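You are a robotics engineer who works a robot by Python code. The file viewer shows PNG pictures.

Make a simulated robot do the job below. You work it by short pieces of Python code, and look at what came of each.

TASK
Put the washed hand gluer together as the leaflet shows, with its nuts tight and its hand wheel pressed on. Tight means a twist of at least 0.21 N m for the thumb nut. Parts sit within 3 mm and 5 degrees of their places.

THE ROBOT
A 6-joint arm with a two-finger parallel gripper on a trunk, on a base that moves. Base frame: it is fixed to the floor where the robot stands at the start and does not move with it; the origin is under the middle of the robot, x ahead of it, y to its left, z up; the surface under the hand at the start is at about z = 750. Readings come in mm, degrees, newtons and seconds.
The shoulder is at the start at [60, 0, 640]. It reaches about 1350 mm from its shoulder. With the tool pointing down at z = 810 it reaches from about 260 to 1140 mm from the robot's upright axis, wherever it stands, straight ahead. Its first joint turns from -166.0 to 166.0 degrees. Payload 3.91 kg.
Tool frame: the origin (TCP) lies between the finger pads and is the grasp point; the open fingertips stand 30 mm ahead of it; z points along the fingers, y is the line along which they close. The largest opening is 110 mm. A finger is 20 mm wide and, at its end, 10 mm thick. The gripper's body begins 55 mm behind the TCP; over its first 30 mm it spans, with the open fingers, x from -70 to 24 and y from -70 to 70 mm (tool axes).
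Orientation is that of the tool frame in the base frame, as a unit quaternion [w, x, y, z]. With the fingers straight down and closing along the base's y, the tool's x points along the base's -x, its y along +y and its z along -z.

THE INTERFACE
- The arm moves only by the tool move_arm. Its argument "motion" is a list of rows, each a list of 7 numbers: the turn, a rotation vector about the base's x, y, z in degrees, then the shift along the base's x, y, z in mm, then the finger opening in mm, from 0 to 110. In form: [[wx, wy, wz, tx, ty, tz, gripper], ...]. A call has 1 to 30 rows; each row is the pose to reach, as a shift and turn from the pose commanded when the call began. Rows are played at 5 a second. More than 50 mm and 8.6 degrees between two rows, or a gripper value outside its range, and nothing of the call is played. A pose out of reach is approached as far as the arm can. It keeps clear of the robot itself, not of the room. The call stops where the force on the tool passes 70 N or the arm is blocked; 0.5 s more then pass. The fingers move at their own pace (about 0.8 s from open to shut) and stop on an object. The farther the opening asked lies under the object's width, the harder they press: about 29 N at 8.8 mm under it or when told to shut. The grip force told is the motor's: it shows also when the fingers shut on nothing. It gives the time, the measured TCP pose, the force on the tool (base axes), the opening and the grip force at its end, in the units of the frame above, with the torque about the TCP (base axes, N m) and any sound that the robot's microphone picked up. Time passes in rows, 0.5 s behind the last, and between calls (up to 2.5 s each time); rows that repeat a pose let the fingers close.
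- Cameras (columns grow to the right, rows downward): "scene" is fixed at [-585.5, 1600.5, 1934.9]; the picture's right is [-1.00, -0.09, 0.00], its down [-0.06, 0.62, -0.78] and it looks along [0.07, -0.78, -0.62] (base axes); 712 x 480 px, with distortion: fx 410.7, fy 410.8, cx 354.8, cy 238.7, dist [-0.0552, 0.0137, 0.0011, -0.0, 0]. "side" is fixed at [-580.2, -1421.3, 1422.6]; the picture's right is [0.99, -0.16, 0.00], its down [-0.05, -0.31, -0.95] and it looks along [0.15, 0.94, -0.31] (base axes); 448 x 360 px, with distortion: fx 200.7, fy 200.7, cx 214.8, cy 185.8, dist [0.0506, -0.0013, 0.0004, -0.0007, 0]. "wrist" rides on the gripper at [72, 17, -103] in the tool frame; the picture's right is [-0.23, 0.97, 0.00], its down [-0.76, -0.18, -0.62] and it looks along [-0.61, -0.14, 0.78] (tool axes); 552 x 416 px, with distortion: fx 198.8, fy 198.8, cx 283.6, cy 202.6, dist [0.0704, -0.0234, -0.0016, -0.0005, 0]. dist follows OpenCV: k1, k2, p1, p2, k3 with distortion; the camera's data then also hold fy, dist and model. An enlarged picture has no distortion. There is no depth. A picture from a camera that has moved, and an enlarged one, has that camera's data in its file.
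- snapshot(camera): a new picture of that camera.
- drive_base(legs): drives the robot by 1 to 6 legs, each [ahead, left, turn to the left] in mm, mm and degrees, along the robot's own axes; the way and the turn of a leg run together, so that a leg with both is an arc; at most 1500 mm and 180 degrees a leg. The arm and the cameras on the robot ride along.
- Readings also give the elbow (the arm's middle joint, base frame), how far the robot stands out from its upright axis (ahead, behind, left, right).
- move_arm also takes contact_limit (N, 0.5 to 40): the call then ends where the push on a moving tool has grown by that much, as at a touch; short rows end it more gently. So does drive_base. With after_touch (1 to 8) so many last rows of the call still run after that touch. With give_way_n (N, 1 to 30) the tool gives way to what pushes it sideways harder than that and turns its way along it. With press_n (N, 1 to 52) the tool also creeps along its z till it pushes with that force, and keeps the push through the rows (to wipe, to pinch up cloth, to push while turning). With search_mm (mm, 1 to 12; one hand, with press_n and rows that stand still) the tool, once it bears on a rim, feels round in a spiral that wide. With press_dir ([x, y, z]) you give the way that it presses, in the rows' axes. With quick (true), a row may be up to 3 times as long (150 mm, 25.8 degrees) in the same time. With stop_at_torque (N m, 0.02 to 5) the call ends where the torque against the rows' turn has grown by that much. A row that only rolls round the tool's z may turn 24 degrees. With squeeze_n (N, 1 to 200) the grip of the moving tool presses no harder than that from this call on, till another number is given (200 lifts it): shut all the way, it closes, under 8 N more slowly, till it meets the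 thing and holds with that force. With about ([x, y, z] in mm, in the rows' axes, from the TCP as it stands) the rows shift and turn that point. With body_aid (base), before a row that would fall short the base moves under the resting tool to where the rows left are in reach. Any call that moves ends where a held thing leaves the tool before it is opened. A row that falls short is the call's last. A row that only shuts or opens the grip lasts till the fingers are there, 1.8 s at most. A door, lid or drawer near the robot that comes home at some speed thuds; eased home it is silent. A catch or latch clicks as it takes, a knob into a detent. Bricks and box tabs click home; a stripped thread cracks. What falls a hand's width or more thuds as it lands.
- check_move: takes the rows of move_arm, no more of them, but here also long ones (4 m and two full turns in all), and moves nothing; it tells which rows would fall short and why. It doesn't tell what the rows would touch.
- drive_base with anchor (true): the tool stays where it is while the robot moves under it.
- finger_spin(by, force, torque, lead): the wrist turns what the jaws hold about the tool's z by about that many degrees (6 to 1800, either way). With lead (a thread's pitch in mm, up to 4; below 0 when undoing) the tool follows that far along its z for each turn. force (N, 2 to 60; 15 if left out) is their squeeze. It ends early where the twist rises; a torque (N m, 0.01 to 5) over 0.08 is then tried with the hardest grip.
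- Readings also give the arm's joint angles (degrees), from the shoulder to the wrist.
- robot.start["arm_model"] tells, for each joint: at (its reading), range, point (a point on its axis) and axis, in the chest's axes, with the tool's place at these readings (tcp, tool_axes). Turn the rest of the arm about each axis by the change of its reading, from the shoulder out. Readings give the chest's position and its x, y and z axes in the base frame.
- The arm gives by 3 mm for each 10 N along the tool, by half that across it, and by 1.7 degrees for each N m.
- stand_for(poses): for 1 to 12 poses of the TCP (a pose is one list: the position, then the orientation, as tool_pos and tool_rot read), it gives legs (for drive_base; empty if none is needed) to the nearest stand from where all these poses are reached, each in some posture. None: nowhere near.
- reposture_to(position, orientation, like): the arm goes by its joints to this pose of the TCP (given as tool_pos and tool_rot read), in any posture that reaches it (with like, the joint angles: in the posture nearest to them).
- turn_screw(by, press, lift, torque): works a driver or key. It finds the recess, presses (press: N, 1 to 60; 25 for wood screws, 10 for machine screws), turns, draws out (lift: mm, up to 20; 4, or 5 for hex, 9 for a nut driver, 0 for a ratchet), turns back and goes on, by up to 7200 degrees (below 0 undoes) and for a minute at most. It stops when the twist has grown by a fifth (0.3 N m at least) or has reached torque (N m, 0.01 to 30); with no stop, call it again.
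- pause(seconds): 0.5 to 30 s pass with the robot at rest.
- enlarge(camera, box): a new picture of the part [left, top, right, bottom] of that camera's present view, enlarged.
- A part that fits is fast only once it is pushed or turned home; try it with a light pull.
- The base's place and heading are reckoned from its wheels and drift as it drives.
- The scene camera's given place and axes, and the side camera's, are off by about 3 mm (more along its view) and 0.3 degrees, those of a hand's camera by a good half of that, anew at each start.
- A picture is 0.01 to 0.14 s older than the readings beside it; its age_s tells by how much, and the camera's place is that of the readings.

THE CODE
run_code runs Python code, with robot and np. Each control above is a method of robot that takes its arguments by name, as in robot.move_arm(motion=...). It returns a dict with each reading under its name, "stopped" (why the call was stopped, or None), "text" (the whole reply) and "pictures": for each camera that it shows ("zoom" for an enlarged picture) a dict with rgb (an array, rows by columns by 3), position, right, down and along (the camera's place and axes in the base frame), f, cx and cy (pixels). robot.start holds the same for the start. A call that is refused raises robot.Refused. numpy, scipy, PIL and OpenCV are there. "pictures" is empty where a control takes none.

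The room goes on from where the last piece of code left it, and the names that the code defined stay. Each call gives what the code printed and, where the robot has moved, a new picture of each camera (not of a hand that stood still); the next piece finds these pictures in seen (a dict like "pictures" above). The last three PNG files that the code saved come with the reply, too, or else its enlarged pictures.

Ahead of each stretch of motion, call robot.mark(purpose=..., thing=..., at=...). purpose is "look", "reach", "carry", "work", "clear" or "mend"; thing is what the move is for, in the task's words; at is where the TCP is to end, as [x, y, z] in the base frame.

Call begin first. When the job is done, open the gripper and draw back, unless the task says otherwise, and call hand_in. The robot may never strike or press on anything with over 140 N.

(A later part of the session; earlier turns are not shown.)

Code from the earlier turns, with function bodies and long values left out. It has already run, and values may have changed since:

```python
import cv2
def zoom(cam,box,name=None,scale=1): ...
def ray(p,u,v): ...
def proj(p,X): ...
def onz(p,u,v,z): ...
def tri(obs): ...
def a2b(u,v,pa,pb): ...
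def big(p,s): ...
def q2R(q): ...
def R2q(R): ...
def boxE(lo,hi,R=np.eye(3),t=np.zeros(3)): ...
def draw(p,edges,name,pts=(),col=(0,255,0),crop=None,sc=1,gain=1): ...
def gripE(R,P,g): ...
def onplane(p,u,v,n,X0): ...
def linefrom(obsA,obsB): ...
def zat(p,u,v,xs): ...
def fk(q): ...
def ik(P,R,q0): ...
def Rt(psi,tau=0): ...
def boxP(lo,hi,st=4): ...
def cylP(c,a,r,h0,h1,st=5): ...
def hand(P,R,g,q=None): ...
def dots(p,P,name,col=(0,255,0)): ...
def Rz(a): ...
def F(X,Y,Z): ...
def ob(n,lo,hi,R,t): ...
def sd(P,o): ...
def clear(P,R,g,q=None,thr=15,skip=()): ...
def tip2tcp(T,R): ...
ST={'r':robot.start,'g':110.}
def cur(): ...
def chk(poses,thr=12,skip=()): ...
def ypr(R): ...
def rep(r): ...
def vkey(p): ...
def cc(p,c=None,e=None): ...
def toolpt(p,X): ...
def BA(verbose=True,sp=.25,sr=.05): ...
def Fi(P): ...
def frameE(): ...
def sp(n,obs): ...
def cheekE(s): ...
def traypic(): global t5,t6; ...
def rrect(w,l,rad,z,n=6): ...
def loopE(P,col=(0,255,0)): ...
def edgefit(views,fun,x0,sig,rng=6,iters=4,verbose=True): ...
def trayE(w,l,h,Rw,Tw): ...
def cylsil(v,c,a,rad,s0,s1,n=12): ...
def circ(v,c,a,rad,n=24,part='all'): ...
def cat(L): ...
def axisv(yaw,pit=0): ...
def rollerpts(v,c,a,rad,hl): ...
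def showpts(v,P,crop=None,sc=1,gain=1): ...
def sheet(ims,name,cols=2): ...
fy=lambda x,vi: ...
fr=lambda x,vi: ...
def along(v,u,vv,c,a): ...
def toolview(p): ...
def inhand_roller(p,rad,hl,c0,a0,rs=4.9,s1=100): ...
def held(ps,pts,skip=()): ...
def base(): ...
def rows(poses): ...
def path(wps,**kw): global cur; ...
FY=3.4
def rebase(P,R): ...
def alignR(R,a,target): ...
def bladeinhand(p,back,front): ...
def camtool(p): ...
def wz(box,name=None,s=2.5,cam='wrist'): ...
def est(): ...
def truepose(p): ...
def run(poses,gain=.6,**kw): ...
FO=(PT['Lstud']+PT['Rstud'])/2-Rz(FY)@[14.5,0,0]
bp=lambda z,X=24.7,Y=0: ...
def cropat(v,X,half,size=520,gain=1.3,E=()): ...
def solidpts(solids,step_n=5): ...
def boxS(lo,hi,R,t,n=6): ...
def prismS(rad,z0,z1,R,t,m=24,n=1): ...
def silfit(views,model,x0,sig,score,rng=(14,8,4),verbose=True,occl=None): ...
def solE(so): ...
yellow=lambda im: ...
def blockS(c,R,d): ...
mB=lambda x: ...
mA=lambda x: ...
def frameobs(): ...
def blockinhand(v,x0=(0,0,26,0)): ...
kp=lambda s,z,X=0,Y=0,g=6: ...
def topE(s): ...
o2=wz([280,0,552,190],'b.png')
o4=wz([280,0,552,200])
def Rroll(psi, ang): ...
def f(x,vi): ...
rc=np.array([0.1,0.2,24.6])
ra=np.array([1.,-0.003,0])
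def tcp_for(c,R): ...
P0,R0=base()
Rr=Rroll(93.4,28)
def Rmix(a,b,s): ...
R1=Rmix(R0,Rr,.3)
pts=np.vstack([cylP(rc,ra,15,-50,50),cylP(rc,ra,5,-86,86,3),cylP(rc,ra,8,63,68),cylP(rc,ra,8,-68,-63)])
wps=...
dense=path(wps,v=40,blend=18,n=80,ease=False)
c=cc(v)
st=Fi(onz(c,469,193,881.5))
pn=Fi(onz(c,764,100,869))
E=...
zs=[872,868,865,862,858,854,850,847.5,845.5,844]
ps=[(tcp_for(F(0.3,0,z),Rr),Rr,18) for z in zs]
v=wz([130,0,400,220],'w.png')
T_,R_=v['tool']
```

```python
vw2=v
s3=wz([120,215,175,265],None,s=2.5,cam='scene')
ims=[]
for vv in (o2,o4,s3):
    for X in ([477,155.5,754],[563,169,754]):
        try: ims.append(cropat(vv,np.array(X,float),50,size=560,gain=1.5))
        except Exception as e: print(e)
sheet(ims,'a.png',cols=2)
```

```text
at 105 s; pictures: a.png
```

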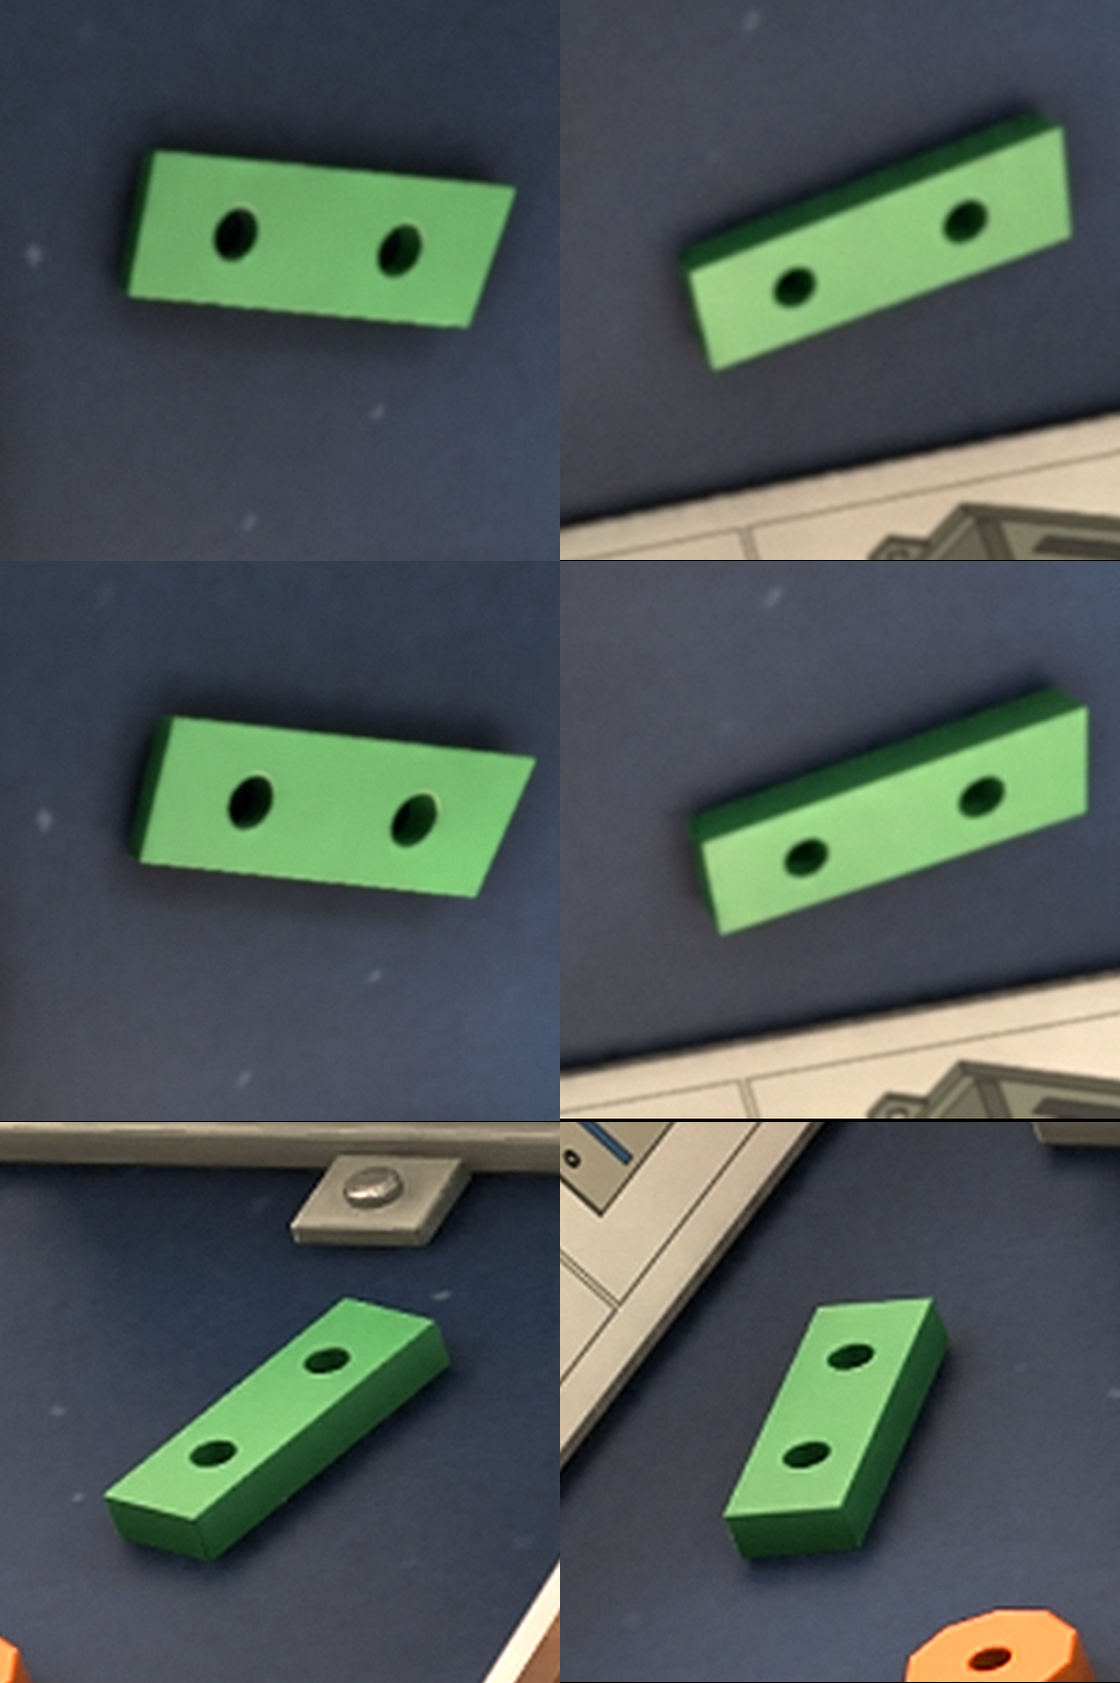

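```python
def green(im): return im[...,1]-.5*(im[...,0]+im[...,2])
def capS(x,dim): 
    return [boxS([-dim[0]/2,-dim[1]/2,0],[dim[0]/2,dim[1]/2,dim[2]],Rz(x[2]),np.array([x[0],x[1],750.]))]
V3=[cc(o2),cc(o4),cc(s3)]
caps=[]
for x0 in ([477.1,155.5,-15],[563.2,168.8,13]):
    x=silfit(V3,lambda x:capS(x[:3],x[3:]),np.array(x0+[20,58,10.]),np.array([3,3,5,3,5,3]),green,rng=(16,8,4));caps.append(x)
ims=[]
for vv in (o2,o4,s3):
    for x in caps:
        so=capS(x[:3],x[3:]);ims.append(cropat(vv,np.r_[x[:2],754],45,size=520,gain=1.5,E=solE(so)))
sheet(ims,'a.png',cols=2)
```

```text
[478.17, 156.53, -14.6, 27.44, 55.1, 10.0] sd [0.36, 0.24, 1.76, 1.27, 0.45, 3.0] rms 1.34 [4, 0, 10]
[563.55, 171.1, 14.23, 26.08, 49.66, 0.28] sd [0.22, 0.23, 0.44, 0.41, 0.55, 0.56] rms 2.07 [0, 23, 24]
at 105 s; pictures: a.png
```

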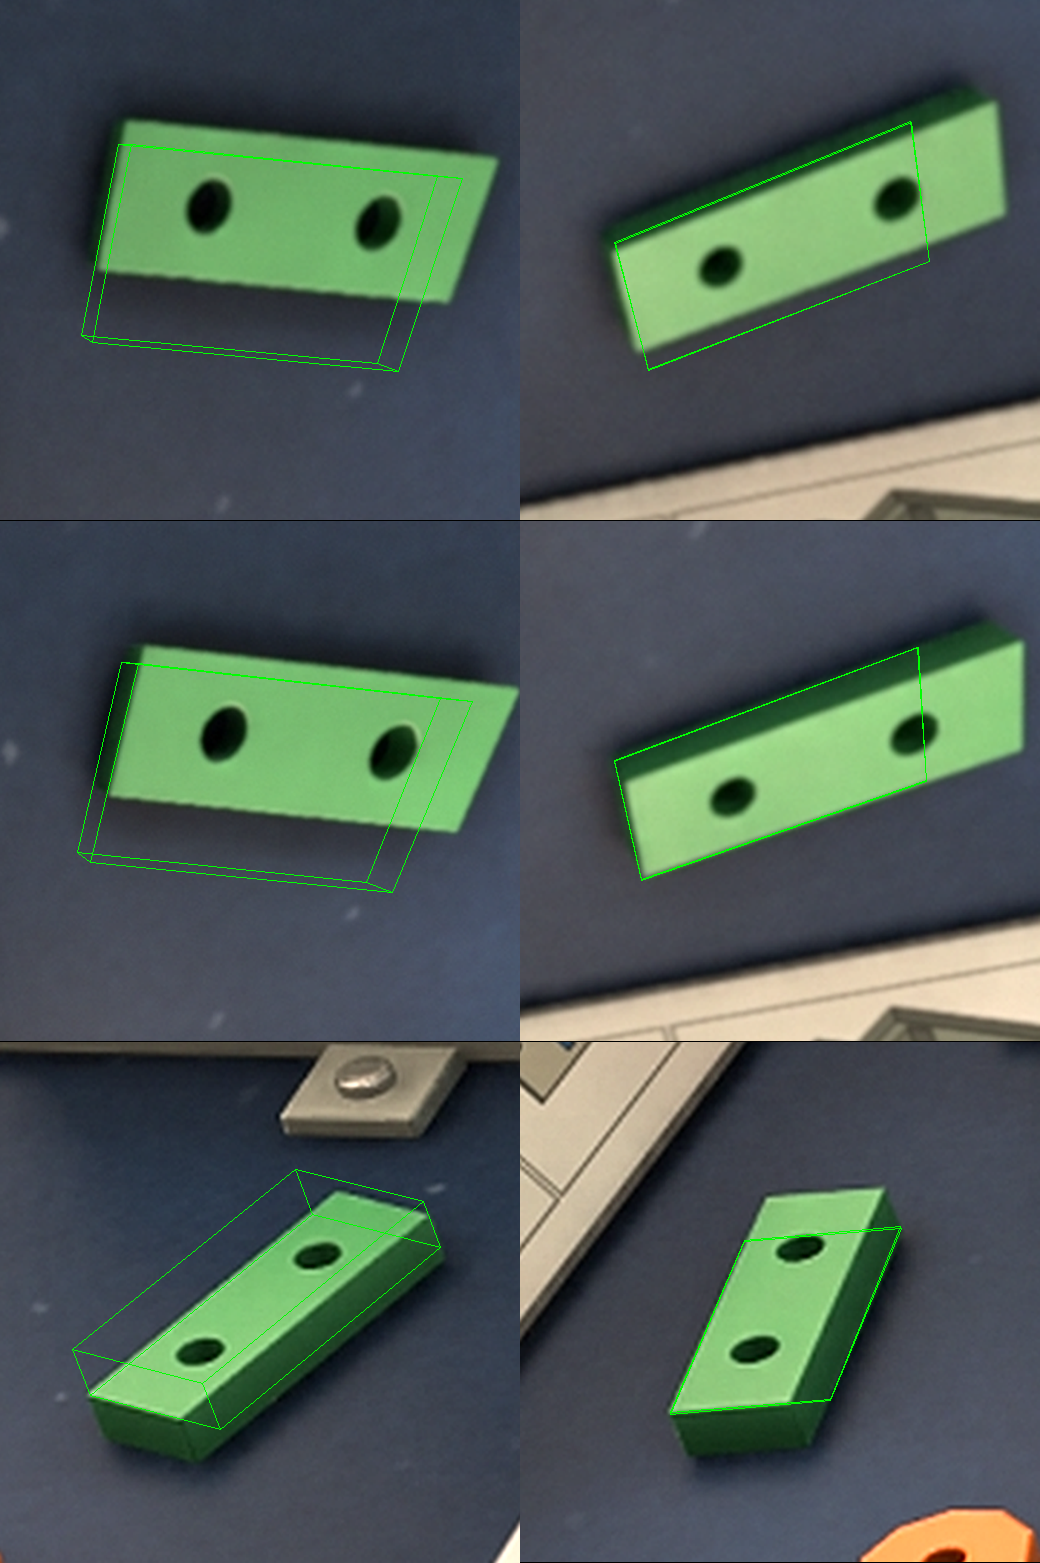

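```python
def uncrop(v,X,half,size,px):
    c=cc(v);u=proj(c,X);d=(np.array(X)-c['position'])@c['along'];h=c['f']*half/d
    box=tuple(int(round(a)) for a in (u[0]-h,u[1]-h,u[0]+h,u[1]+h));sc=size/(box[2]-box[0])
    return (np.array(px,float)+.5)/sc-.5+box[:2]
D={'cap2':([477,155.5,754],0,[[(156,151),(515,187),(468,327),(130,295),(236,234),(400,250)],[(175,716),(535,758),(475,897),(141,861),(251,802),(414,819)],[(434,1321),(199,1520),(106,1498),(347,1298),(326,1360),(212,1452)]]),
   'cap1':([563,169,754],560,[[(690,273),(1061,127),(1071,236),(714,370),(795,286),(965,220)],[(703,842),(1087,707),(1087,812),(721,934),(806,857),(982,796)],[(932,1299),(841,1507),(724,1516),(818,1307),(850,1356),(807,1454)]])}
for n,(X,ox,pp) in D.items():
    out=[]
    for k in range(6):
        obs=[(cc(vv),*uncrop(vv,np.array(X,float),50,560,np.array(pp[i][k])-[ox,560*i+(1 if i else 0)])) for i,vv in enumerate((o2,o4,s3))]
        P,e=tri(obs);out.append(P);print(n,k,P,e,[onz(*o,760)[:2] for o in obs])
    out=np.array(out);print('L',np.linalg.norm(out[0]-out[1]),np.linalg.norm(out[2]-out[3]),'W',np.linalg.norm(out[1]-out[2]),np.linalg.norm(out[0]-out[3]),'holes',np.linalg.norm(out[4]-out[5]),'c',out[:4].mean(0),out[4:].mean(0))
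    d=out[1]+out[2]-out[0]-out[3];print('yaw',np.degrees(np.arctan2(-d[0],d[1])))
```

```text
cap2 0 [455.9 134.3 758. ] [1.67, 0.58, 1.28] [array([454.7, 132.6]), array([455.8, 134.3]), array([455.3, 137.2])]
cap2 1 [471.2 194.  757.7] [1.47, 0.86, 0.68] [array([470. , 191.7]), array([471.3, 193.5]), array([469.7, 197. ])]
cap2 2 [490.6 189.3 757.4] [1.46, 0.86, 0.66] [array([489.1, 187. ]), array([490.6, 188.7]), array([488.9, 192.6])]
cap2 3 [475.  129.4 758. ] [1.39, 0.68, 0.79] [array([473.9, 127.9]), array([475. , 129.5]), array([474. , 132.2])]
cap2 4 [469.6 147.7 758.2] [1.66, 0.61, 1.19] [array([468.3, 145.9]), array([469.6, 147.7]), array([469.2, 150.3])]
cap2 5 [476.9 175.7 758.2] [1.66, 0.55, 1.29] [array([475.5, 173.8]), array([476.7, 175.5]), array([476.7, 178.1])]
L 61.63181386046942 61.88443147213952 W 20.024469158579464 19.787525241138688 holes 28.964298608458652 c [473.2 161.7 757.8] [473.3 161.7 758.2]
yaw -14.487564732789265
cap1 0 [556.9 142.9 757.5] [1.68, 0.73, 1.15] [array([554.4, 141.1]), array([555.7, 142.9]), array([555.8, 145.9])]
cap1 1 [542.5 203.1 757.7] [1.74, 0.85, 1.02] [array([540.2, 200.5]), array([541.8, 202.6]), array([541.5, 205.7])]
cap1 2 [561.6 207.7 757.8] [1.68, 0.91, 0.87] [array([559.2, 205.2]), array([561. , 207.3]), array([560.6, 210.2])]
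cap1 3 [576.1 147.4 757.6] [1.64, 0.76, 0.99] [array([573.4, 145.6]), array([575. , 147.3]), array([575. , 150.2])]
cap1 4 [562.6 161.1 757.8] [1.77, 0.66, 1.23] [array([560. , 159.2]), array([561.7, 160.9]), array([562. , 163.6])]
cap1 5 [555.7 189.3 757.8] [1.83, 0.77, 1.2] [array([553.2, 187. ]), array([555., 189.]), array([555.1, 191.7])]
L 61.82180318721888 62.00039332808718 W 19.735175203728172 19.78811697465077 holes 29.039409517537457 c [559.3 175.3 757.7] [559.2 175.2 757.8]
yaw 13.493883406568571
at 105 s; pictures: none, as the robot has not moved
```

```python
ob('red',[-11,-50,835],[11,50,857],Rz(FY),FO);ob('red2',[-5,-86,841],[5,86,852],Rz(FY),FO);ob('red3',[-6,-50,841],[6,50,862],Rz(FY),FO)
ob('feedpinL',[-60,73,829],[-54,79,837],Rz(FY),FO);ob('feedpinR',[-60,-79,829],[-54,-73,837],Rz(FY),FO)
P0,R0=base();Rc2=Rt(75.5,0);c2=np.array([473.6,162.,0])
op=[(P0,R0,40)]
ST['g']=40
wps=[(P0-38*R0[:,2],R0,40),(F(-48,50,912),Rmix(R0,Rc2,.55),40),(c2+[0,-8,890],Rc2,40),(c2+[0,0,828],Rc2,40)]
ps=path(wps,v=38,blend=20)
chk(path(wps,blend=20,n=60,ease=False),thr=20,skip=('red','red2','red3','yel','yel2','blade'))
print(clear(c2+[0,0,781],Rc2,40,thr=25))
robot.mark(purpose="clear",thing="red pressure roller",at=(P0-38*R0[:,2]).round(1).tolist())
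r=run(op)
robot.mark(purpose="reach",thing="first green cap",at=[473.6,162,781])
ps=path(wps,v=38,blend=20)
r=run(ps)
v=wz([130,0,400,220],'w.png')
```

```text
rows 60 q end [-21.3 -11.    0.  126.9  -0.   64.  -54.2] near {'fing/pinL': (6.8, 34), 'fing/cheekL': (13.5, 34)}
{'fing/table': 1.0}
stop: None | tcp [514.   -8.7 870. ] tip [528.1  -8.1 843.5] psi,tau,roll [93.54, -0.53, -28.08] F [0.0, 0.0, 0.5] T [0.01, -0.01, 0.01] gap 40.1 gf 0.0
    mean force: [-0.05, 0.05, -0.79] / joints allow a turn about the tool's z of: [270.0, -70.0]
   est [513.   -8.5 869.7] frame [-12.5  -0.5 869.7] [93.46, -0.37, -28.05] err [-0.2 -0.2  0.3]
stop: None | tcp [475.1 161.5 825.8] tip [475.3 161.5 795.8] psi,tau,roll [75.46, 0.04, -0.32] F [-0.1, -0.5, -0.6] T [0.0, -0.03, 0.02] gap 40.1 gf 0.0
    joints allow a turn about the tool's z of: [220.0, -110.0]
   est [473.5 161.8 826.2] frame [-41.9 171.9 826.2] [75.44, 0.04, -0.29] err [-0.1 -0.2 -1.8]
at 109 s; pictures: scene, wrist, side, w.png
```

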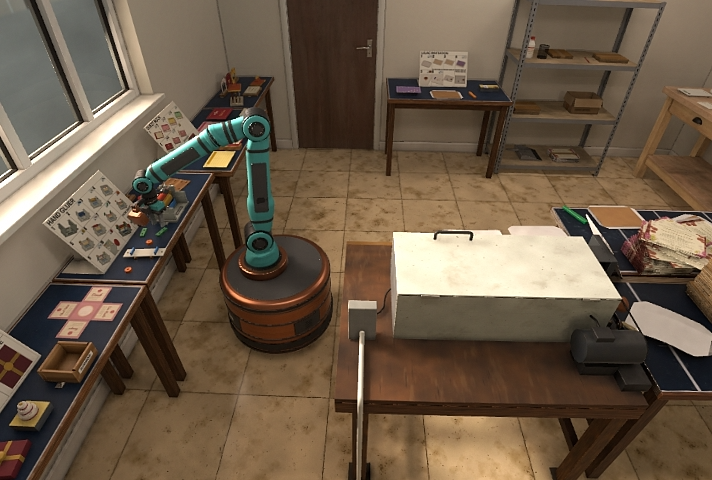

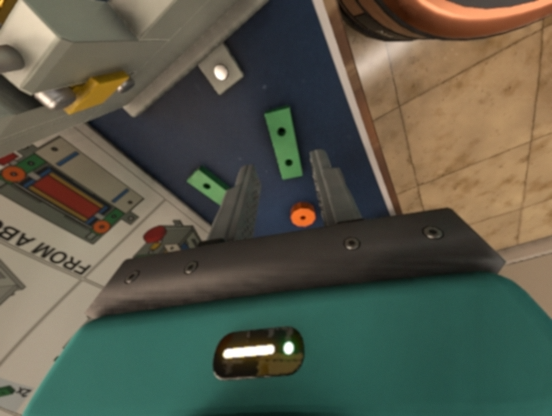

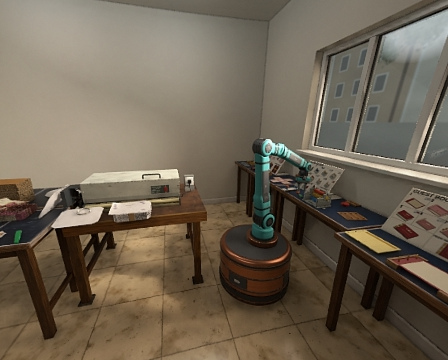

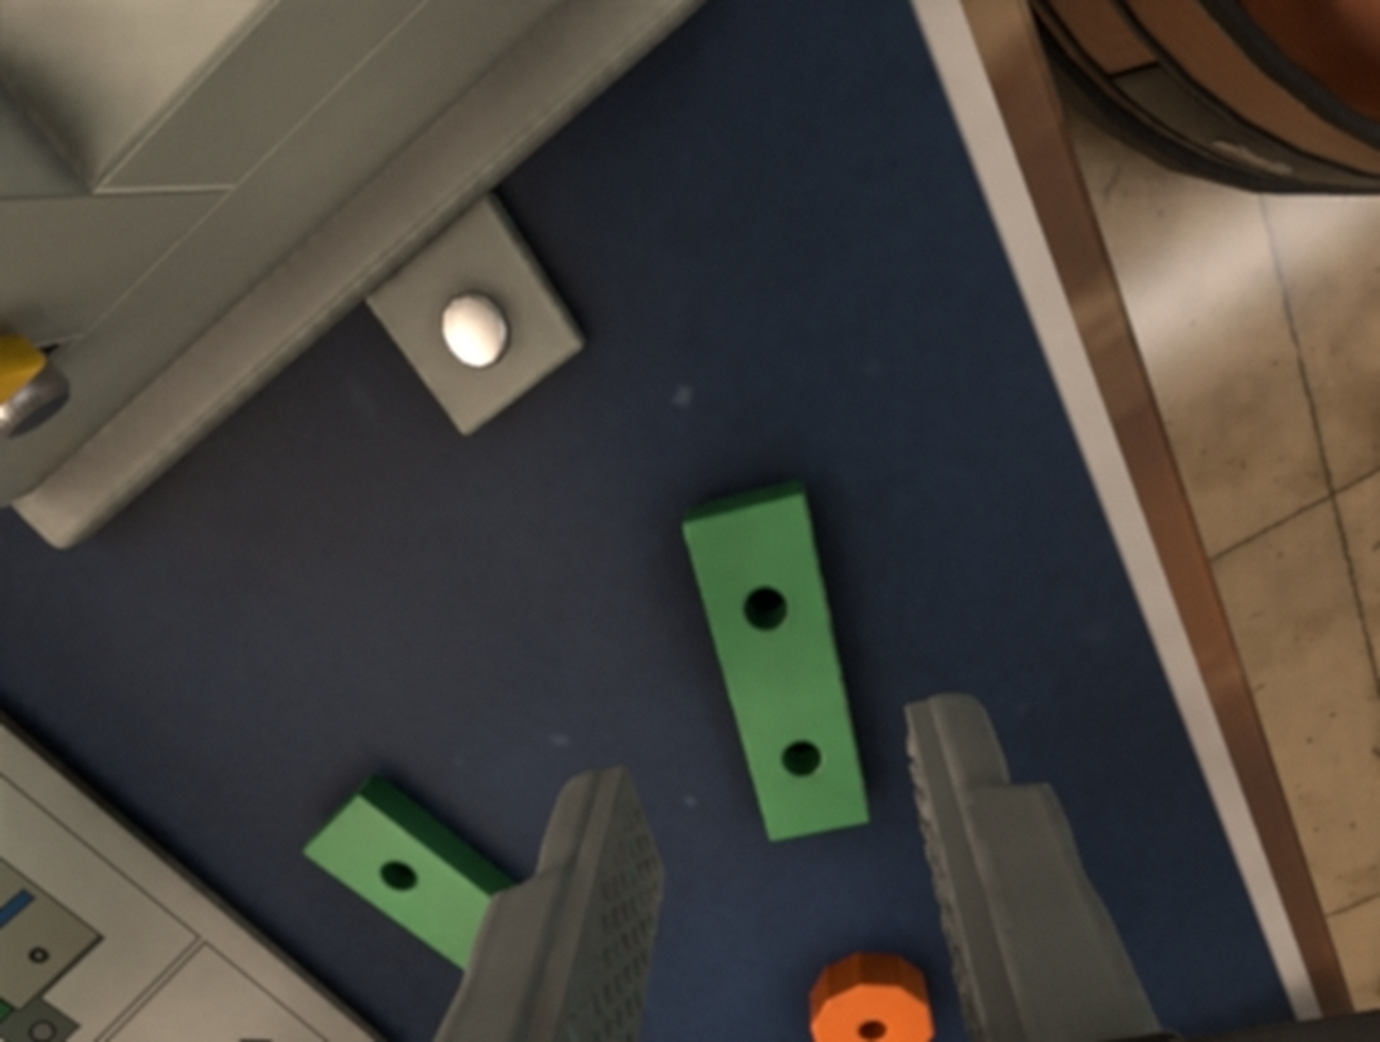

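```python
vc1=v;c=cc(v)
def blob(v,u0,r=30,dark=True):
    from scipy.ndimage import label
    im=v['rgb'].astype(float);x0,y0=int(u0[0]-r),int(u0[1]-r);sub=im[y0:y0+2*r+1,x0:x0+2*r+1].max(2) 
    ring=np.median(np.r_[sub[0],sub[-1],sub[:,0],sub[:,-1]]);ctr=np.median(sub[r-4:r+5,r-4:r+5])
    m=(sub<(ring*.62+ctr*.38)) if dark else (sub>(ring+ctr)/2)
    lb,_=label(m);m=lb==lb[r,r];cs,_=cv2.findContours(m.astype(np.uint8),cv2.RETR_EXTERNAL,cv2.CHAIN_APPROX_NONE)
    (cx,cy),(a,b),an=cv2.fitEllipse(max(cs,key=len));return np.array([cx+x0,cy+y0]),(round(a+1,1),round(b+1,1))
hs=[]
for u in ((765,608),(801,758)):
    u,ab=blob(v,u);P=onz(c,*u,758);hs.append(P);print(u,ab,P,'dia',max(ab)*((P-c['position'])@c['along'])/c['f'])
hs=np.array(hs);d=hs[1]-hs[0];print(hs.mean(0),np.linalg.norm(d),np.degrees(np.arctan2(-d[0],d[1])))
cs=np.array([onz(c,*u,758) for u in((684,527),(806,495),(869,821),(771,840))]);print(cs,cs.mean(0));d=cs[2]+cs[3]-cs[0]-cs[1];print(np.linalg.norm(d)/2,np.degrees(np.arctan2(-d[0],d[1])))
print('cap1 hole',onz(c,398,875,758),'nut hole',onz(c,871,1030,764),v['tool'][0])
```

```text
[764.7 608. ] (43.5, 43.9) [468.2 147.5 758. ] dia 7.547488348457306
[801. 758.] (36.9, 39.2) [475.5 175.7 758. ] dia 7.440622879542416
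[471.9 161.6 758. ] 29.153717949325255 -14.444608472785102
[[473.7 129.7 758. ]
 [453.9 134.6 758. ]
 [469.7 194.2 758. ]
 [489.1 189.1 758. ]] [471.6 161.9 758. ]
61.55425900297368 -14.692768668019902
cap1 hole [561.5 161.  758. ] nut hole [490.7 240.6 764. ] [472.9 161.9 826.3]
at 109 s; pictures: none, as the robot has not moved
```

```python
Rc2=Rt(75.45,0)
ps=path([([472.5,161.7,781.6],Rc2,36)],v=22)
ps+=[(ps[-1][0],Rc2,9)]*2
r=run(ps)
v=wz([210,70,370,210],'w.png')
```

```text
stop: None | tcp [474.9 162.8 781. ] tip [475.  162.8 751. ] psi,tau,roll [75.46, 0.02, -0.16] F [0.9, -0.3, 0.9] T [0.02, 0.02, 0.02] gap 18.8 gf 29.2
    mean force: [0.4, -0.12, 0.46] / joints allow a turn about the tool's z of: [220.0, -110.0]
   est [475.2 162.  782.4] frame [-40.1 172.  782.4] [75.42, 0.1, -0.16] err [2.7 0.3 0.8]
at 111 s; pictures: scene, wrist, side, w.png
```

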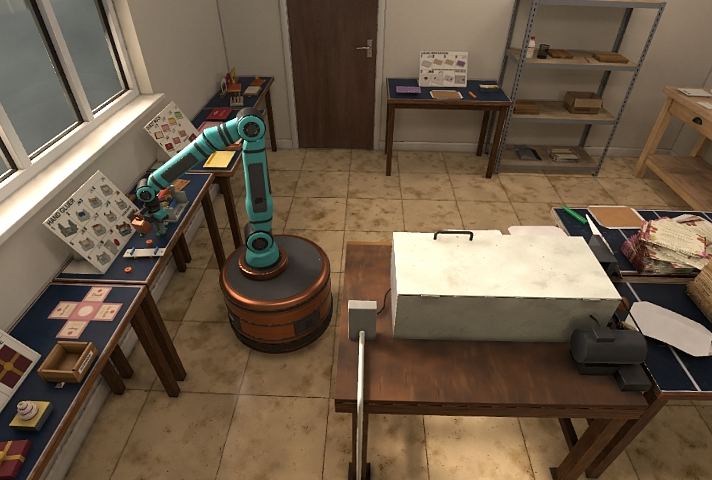

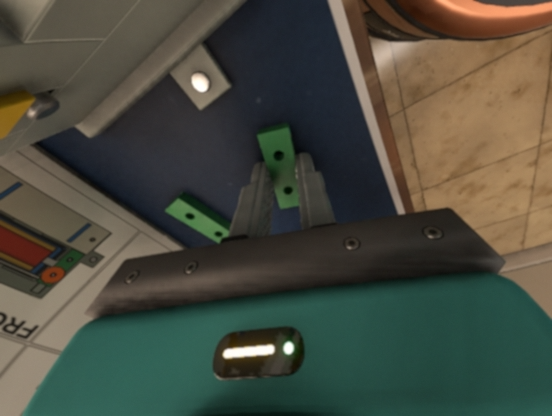

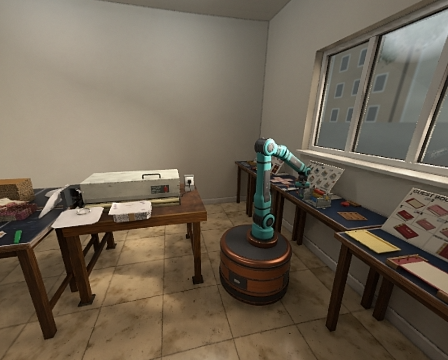

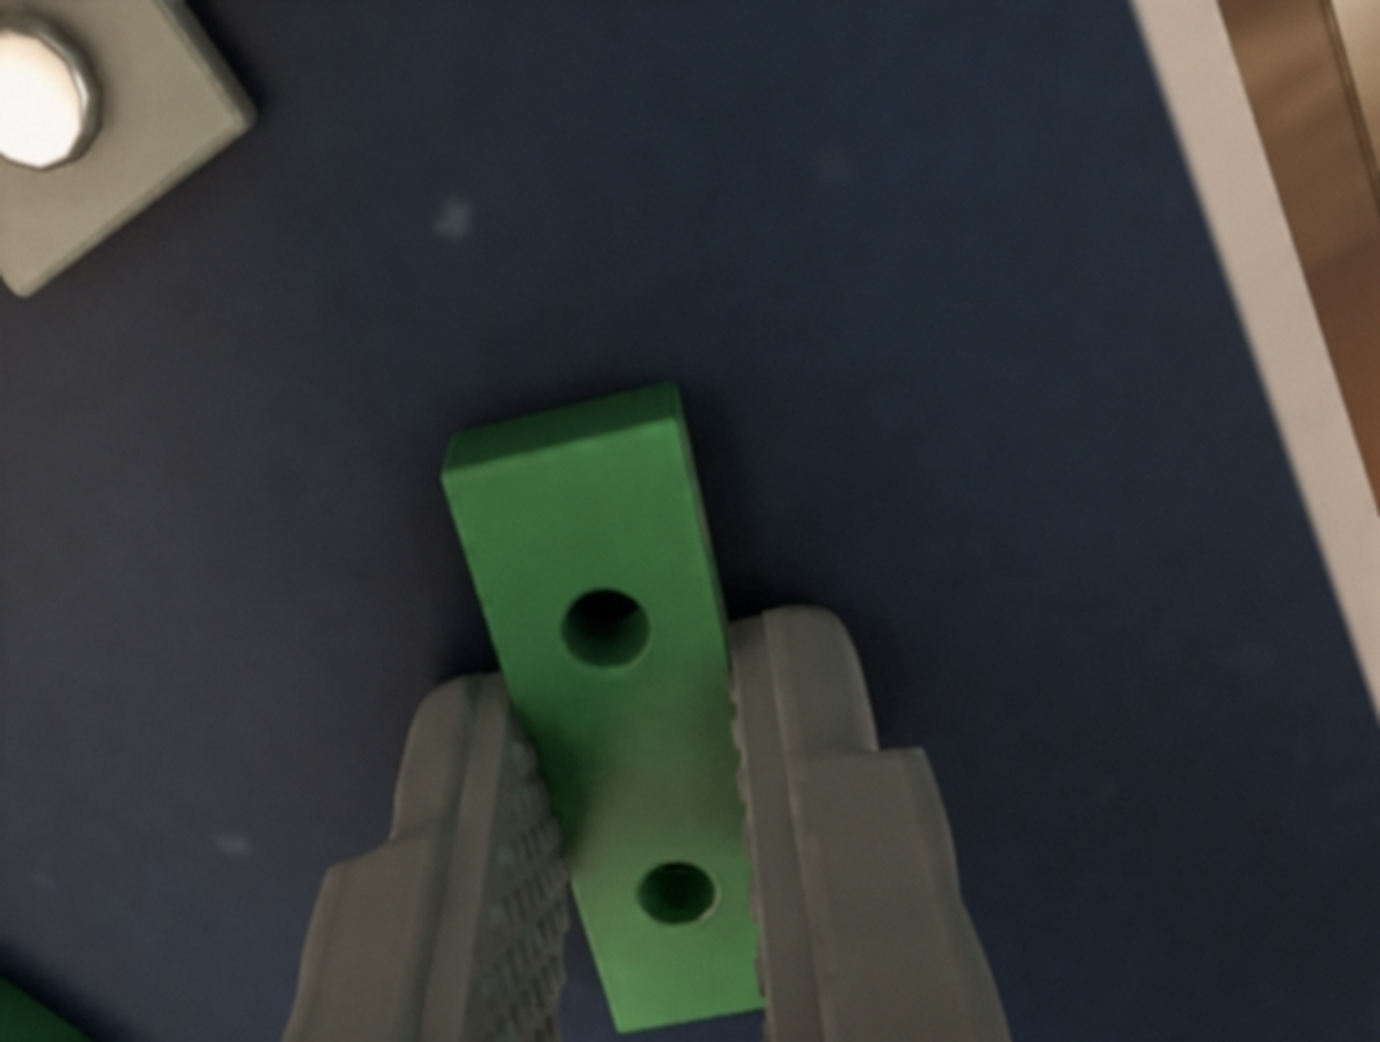

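```python
def inhand_cap(v,us,corners=None):
    tv=toolview(v);U=[blob(v,u,r=60)[0] for u in us]
    for z in (22,23,24,25):
        H=np.array([onz(tv,*u,z) for u in U]);print(z,H.round(2).tolist(),round(np.linalg.norm(H[0]-H[1]),2),'' if corners is None else np.array([onz(tv,*u,z)[:2] for u in corners]).round(1).tolist())
    return tv,U
tv,U=inhand_cap(v,((605,628),(677,893)),((444,478),(682,417),(619,1031)))
```

```text
22 [[15.75, 0.04, 22.0], [-13.24, 0.12, 22.0]] 28.99 [[31.5, -9.6], [31.9, 10.5], [-29.4, -9.6]]
23 [[15.3, -0.09, 23.0], [-13.92, -0.01, 23.0]] 29.22 [[31.2, -9.8], [31.6, 10.4], [-30.2, -9.8]]
24 [[14.85, -0.22, 24.0], [-14.61, -0.14, 24.0]] 29.45 [[30.9, -10.0], [31.3, 10.4], [-31.0, -10.1]]
25 [[14.4, -0.35, 25.0], [-15.29, -0.28, 25.0]] 29.69 [[30.5, -10.3], [30.9, 10.3], [-31.9, -10.3]]
at 111 s; pictures: none, as the robot has not moved
```

```python
kc=np.array([1.1,0.05,30.3])  # middle of the cap's underside, tool frame
Rp=Rt(3.4,0);P0,R0=base()
pts=boxP([-31+1.1,-10,22.3],[31+1.1,10,30.3],3)
hov=F(0,-76,891)-Rp@kc
wps=[(P0+[0,0,40],R0,9),(P0+[5,-10,125],Rmix(R0,Rp,.3),9),(F(-25,70,942),Rmix(R0,Rp,.65),9),(hov+[0,10,16],Rp,9),(hov,Rp,9)]
dense=path(wps,blend=20,n=70,ease=False);chk([(a,b,20) for a,b,c in dense],thr=20,skip=('table',));held(dense,pts,skip=('table',))
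ps=path(wps,v=40,blend=20);print(len(ps),robot.check_move(motion=rows(ps))['text'][:200])
```

```text
rows 70 q end [ 10.  -10.2   0.  116.1  -0.   74.1 -13.4] near {'fing/studR': (11.6, 69)}
held near {'studR': (9.0, 69), 'pinR': (21.0, 69)}
13 every row is in reach
at 111 s; pictures: scene, wrist, side
```

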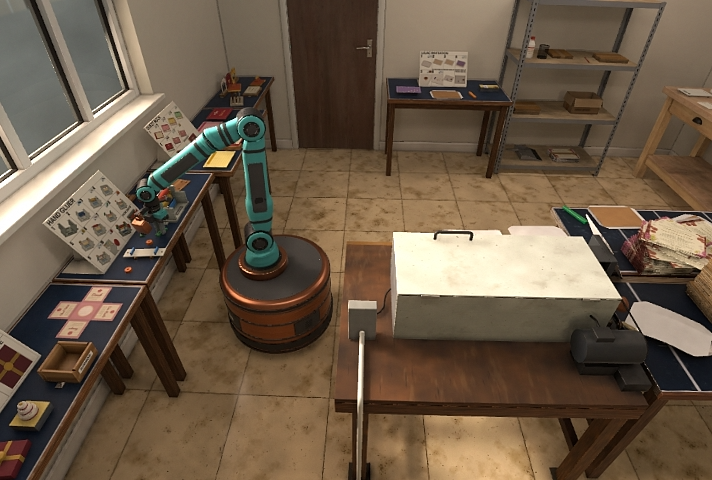

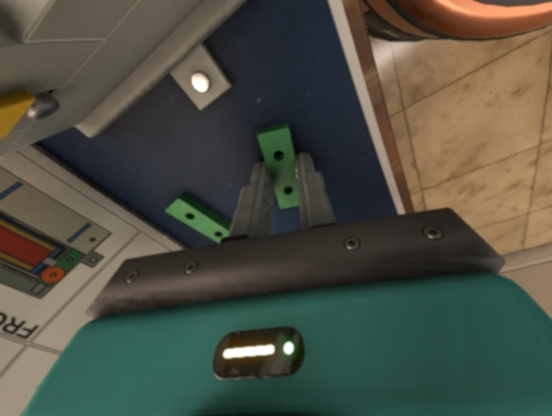

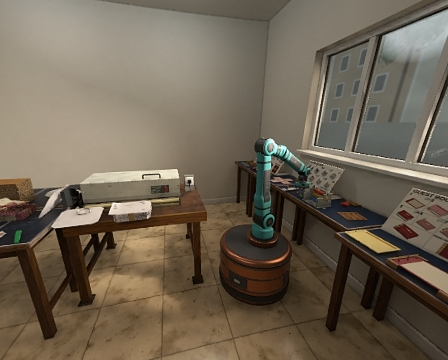

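```python
robot.mark(purpose="carry",thing="first green cap",at=(F(0,-76,862)-Rp@kc).round(1).tolist())
r=run(ps)
v=wz([180,30,380,210],'w.png');s=wz([140,170,200,225],'s.png',s=2,cam='scene')
```

```text
stop: None | tcp [531.1 -84.2 921.4] tip [531.2 -84.1 891.4] psi,tau,roll [3.44, 0.12, 0.23] F [0.6, -0.3, -0.7] T [-0.03, 0.01, -0.04] gap 18.8 gf 28.7
    joints allow a turn about the tool's z of: [180.0, -150.0]
   est [530.9 -85.  922.2] frame [  0.8 -77.8 922.2] [3.44, 0.1, 0.21] err [-0.2 -1.8  0.9]
at 114 s; pictures: scene, wrist, side, w.png, s.png
```

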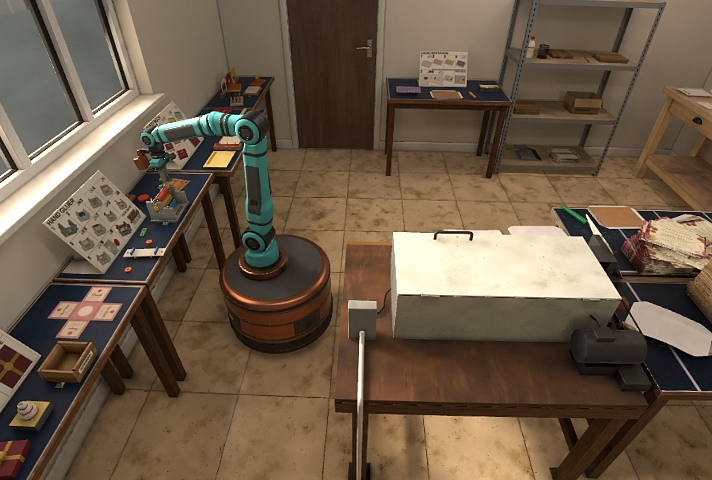

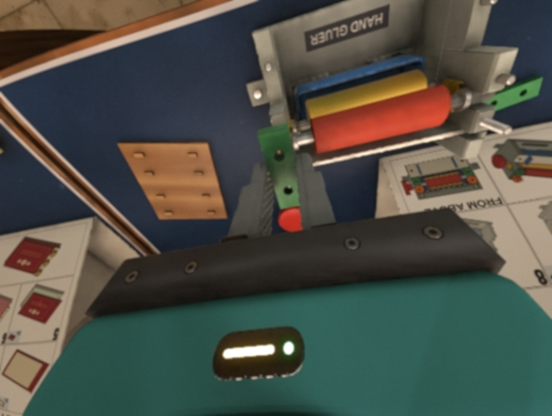

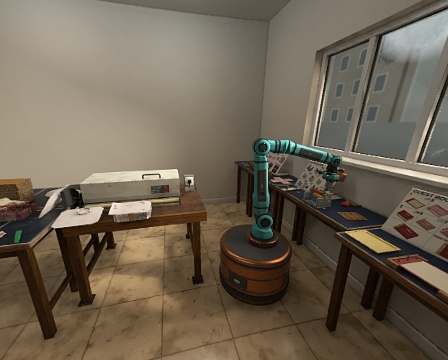

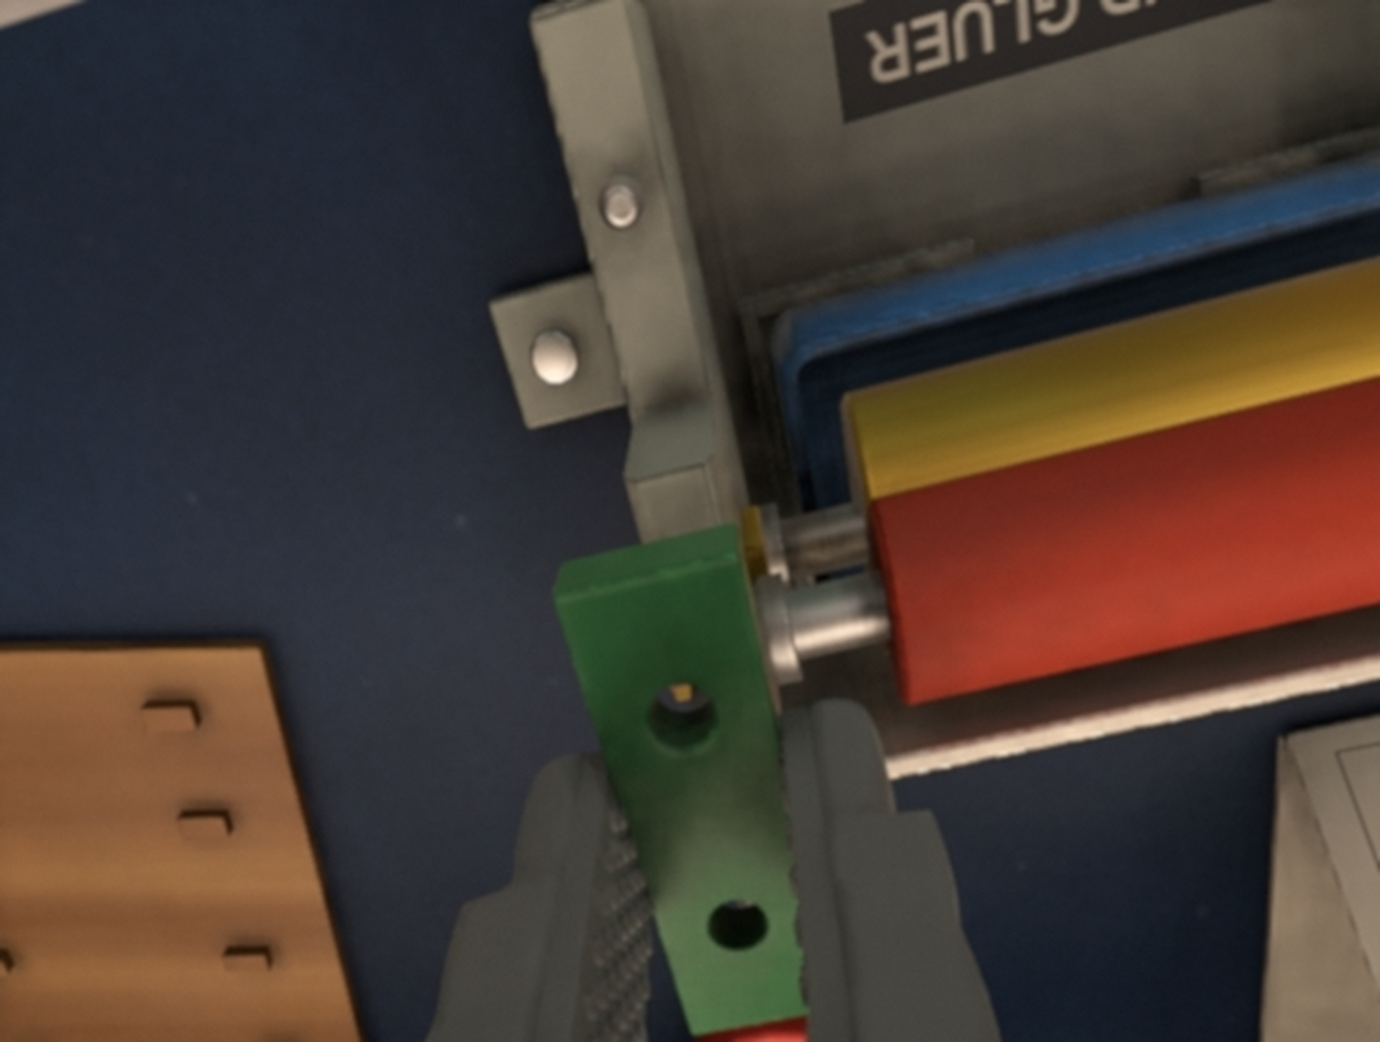

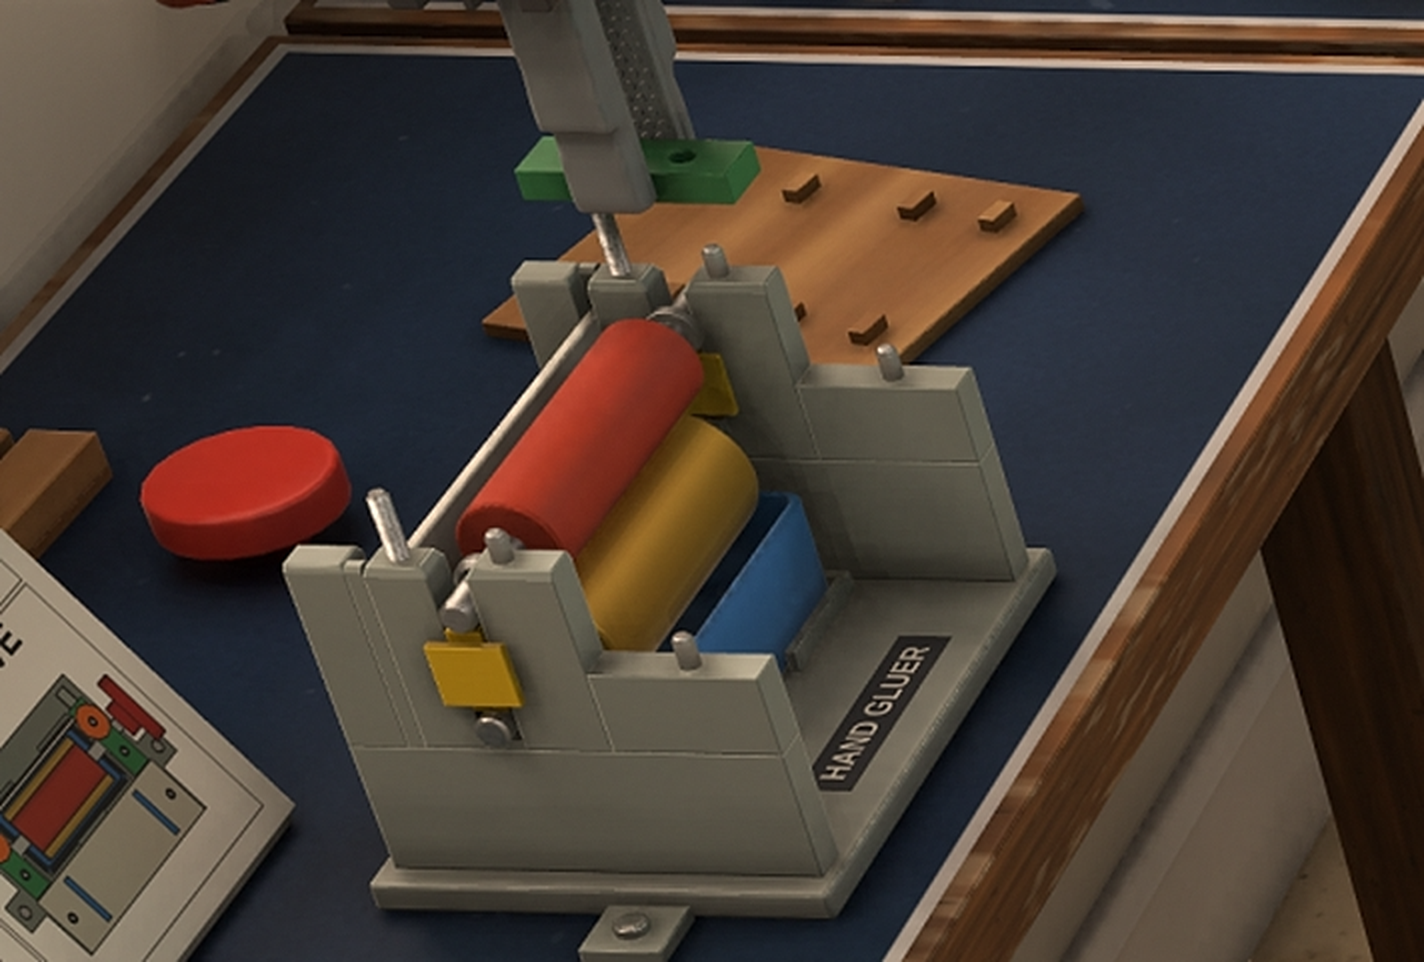

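```python
c=cc(v);T_,R_=v['tool']
print('feed pin',Fi(onz(c,620,207,836)),'cheek front',Fi(onz(c,626,479,862)),Fi(onz(c,719,459,862)),'step',Fi(onz(c,531,10,829)))
tv=toolview(v)
for u in ((682,715),(738,924)):
    u,ab=blob(v,u,r=45);print(u,ab,onz(tv,*u,22.3))
print('cap centre',Fi(T_+R_@kc))
cs_=cc(s)
E=boxE([-31+1.1,-10,22.3],[31+1.1,10,30.3],R_,T_)
im1=draw(cs_,E,None,pts=[F(14.5,-76,881.5),F(-14.5,-76,869),F(-57,-76,836),F(14.5,76,881.5),F(-14.5,76,869),F(-57,76,836),T_+R_@[15.6,0,22.3]],crop=(480,100,940,400),sc=3);im1.save('a.png')
E=boxE([-28,-82,829],[-5.5,-70,862],Rz(FY),FO)+boxE([-82,-82,828],[-28,-70,829],Rz(FY),FO)
draw(c,E,'b.png',pts=[F(-57,-76,836)],crop=(480,0,900,620),sc=2)
```

```text
feed pin [-57.5 -76.7 836. ] cheek front [-31.  -81.9 862. ] [-30.6 -69.7 862. ] step [-79.5 -82.5 829. ]
[682.5 717.6] (57.9, 69.2) [15.3  0.1 22.3]
[737.3 925.4] (49.2, 60.8) [-13.6   0.1  22.3]
cap centre [ -0.3 -77.9 892.1]
at 114 s; pictures: a.png, b.png
```

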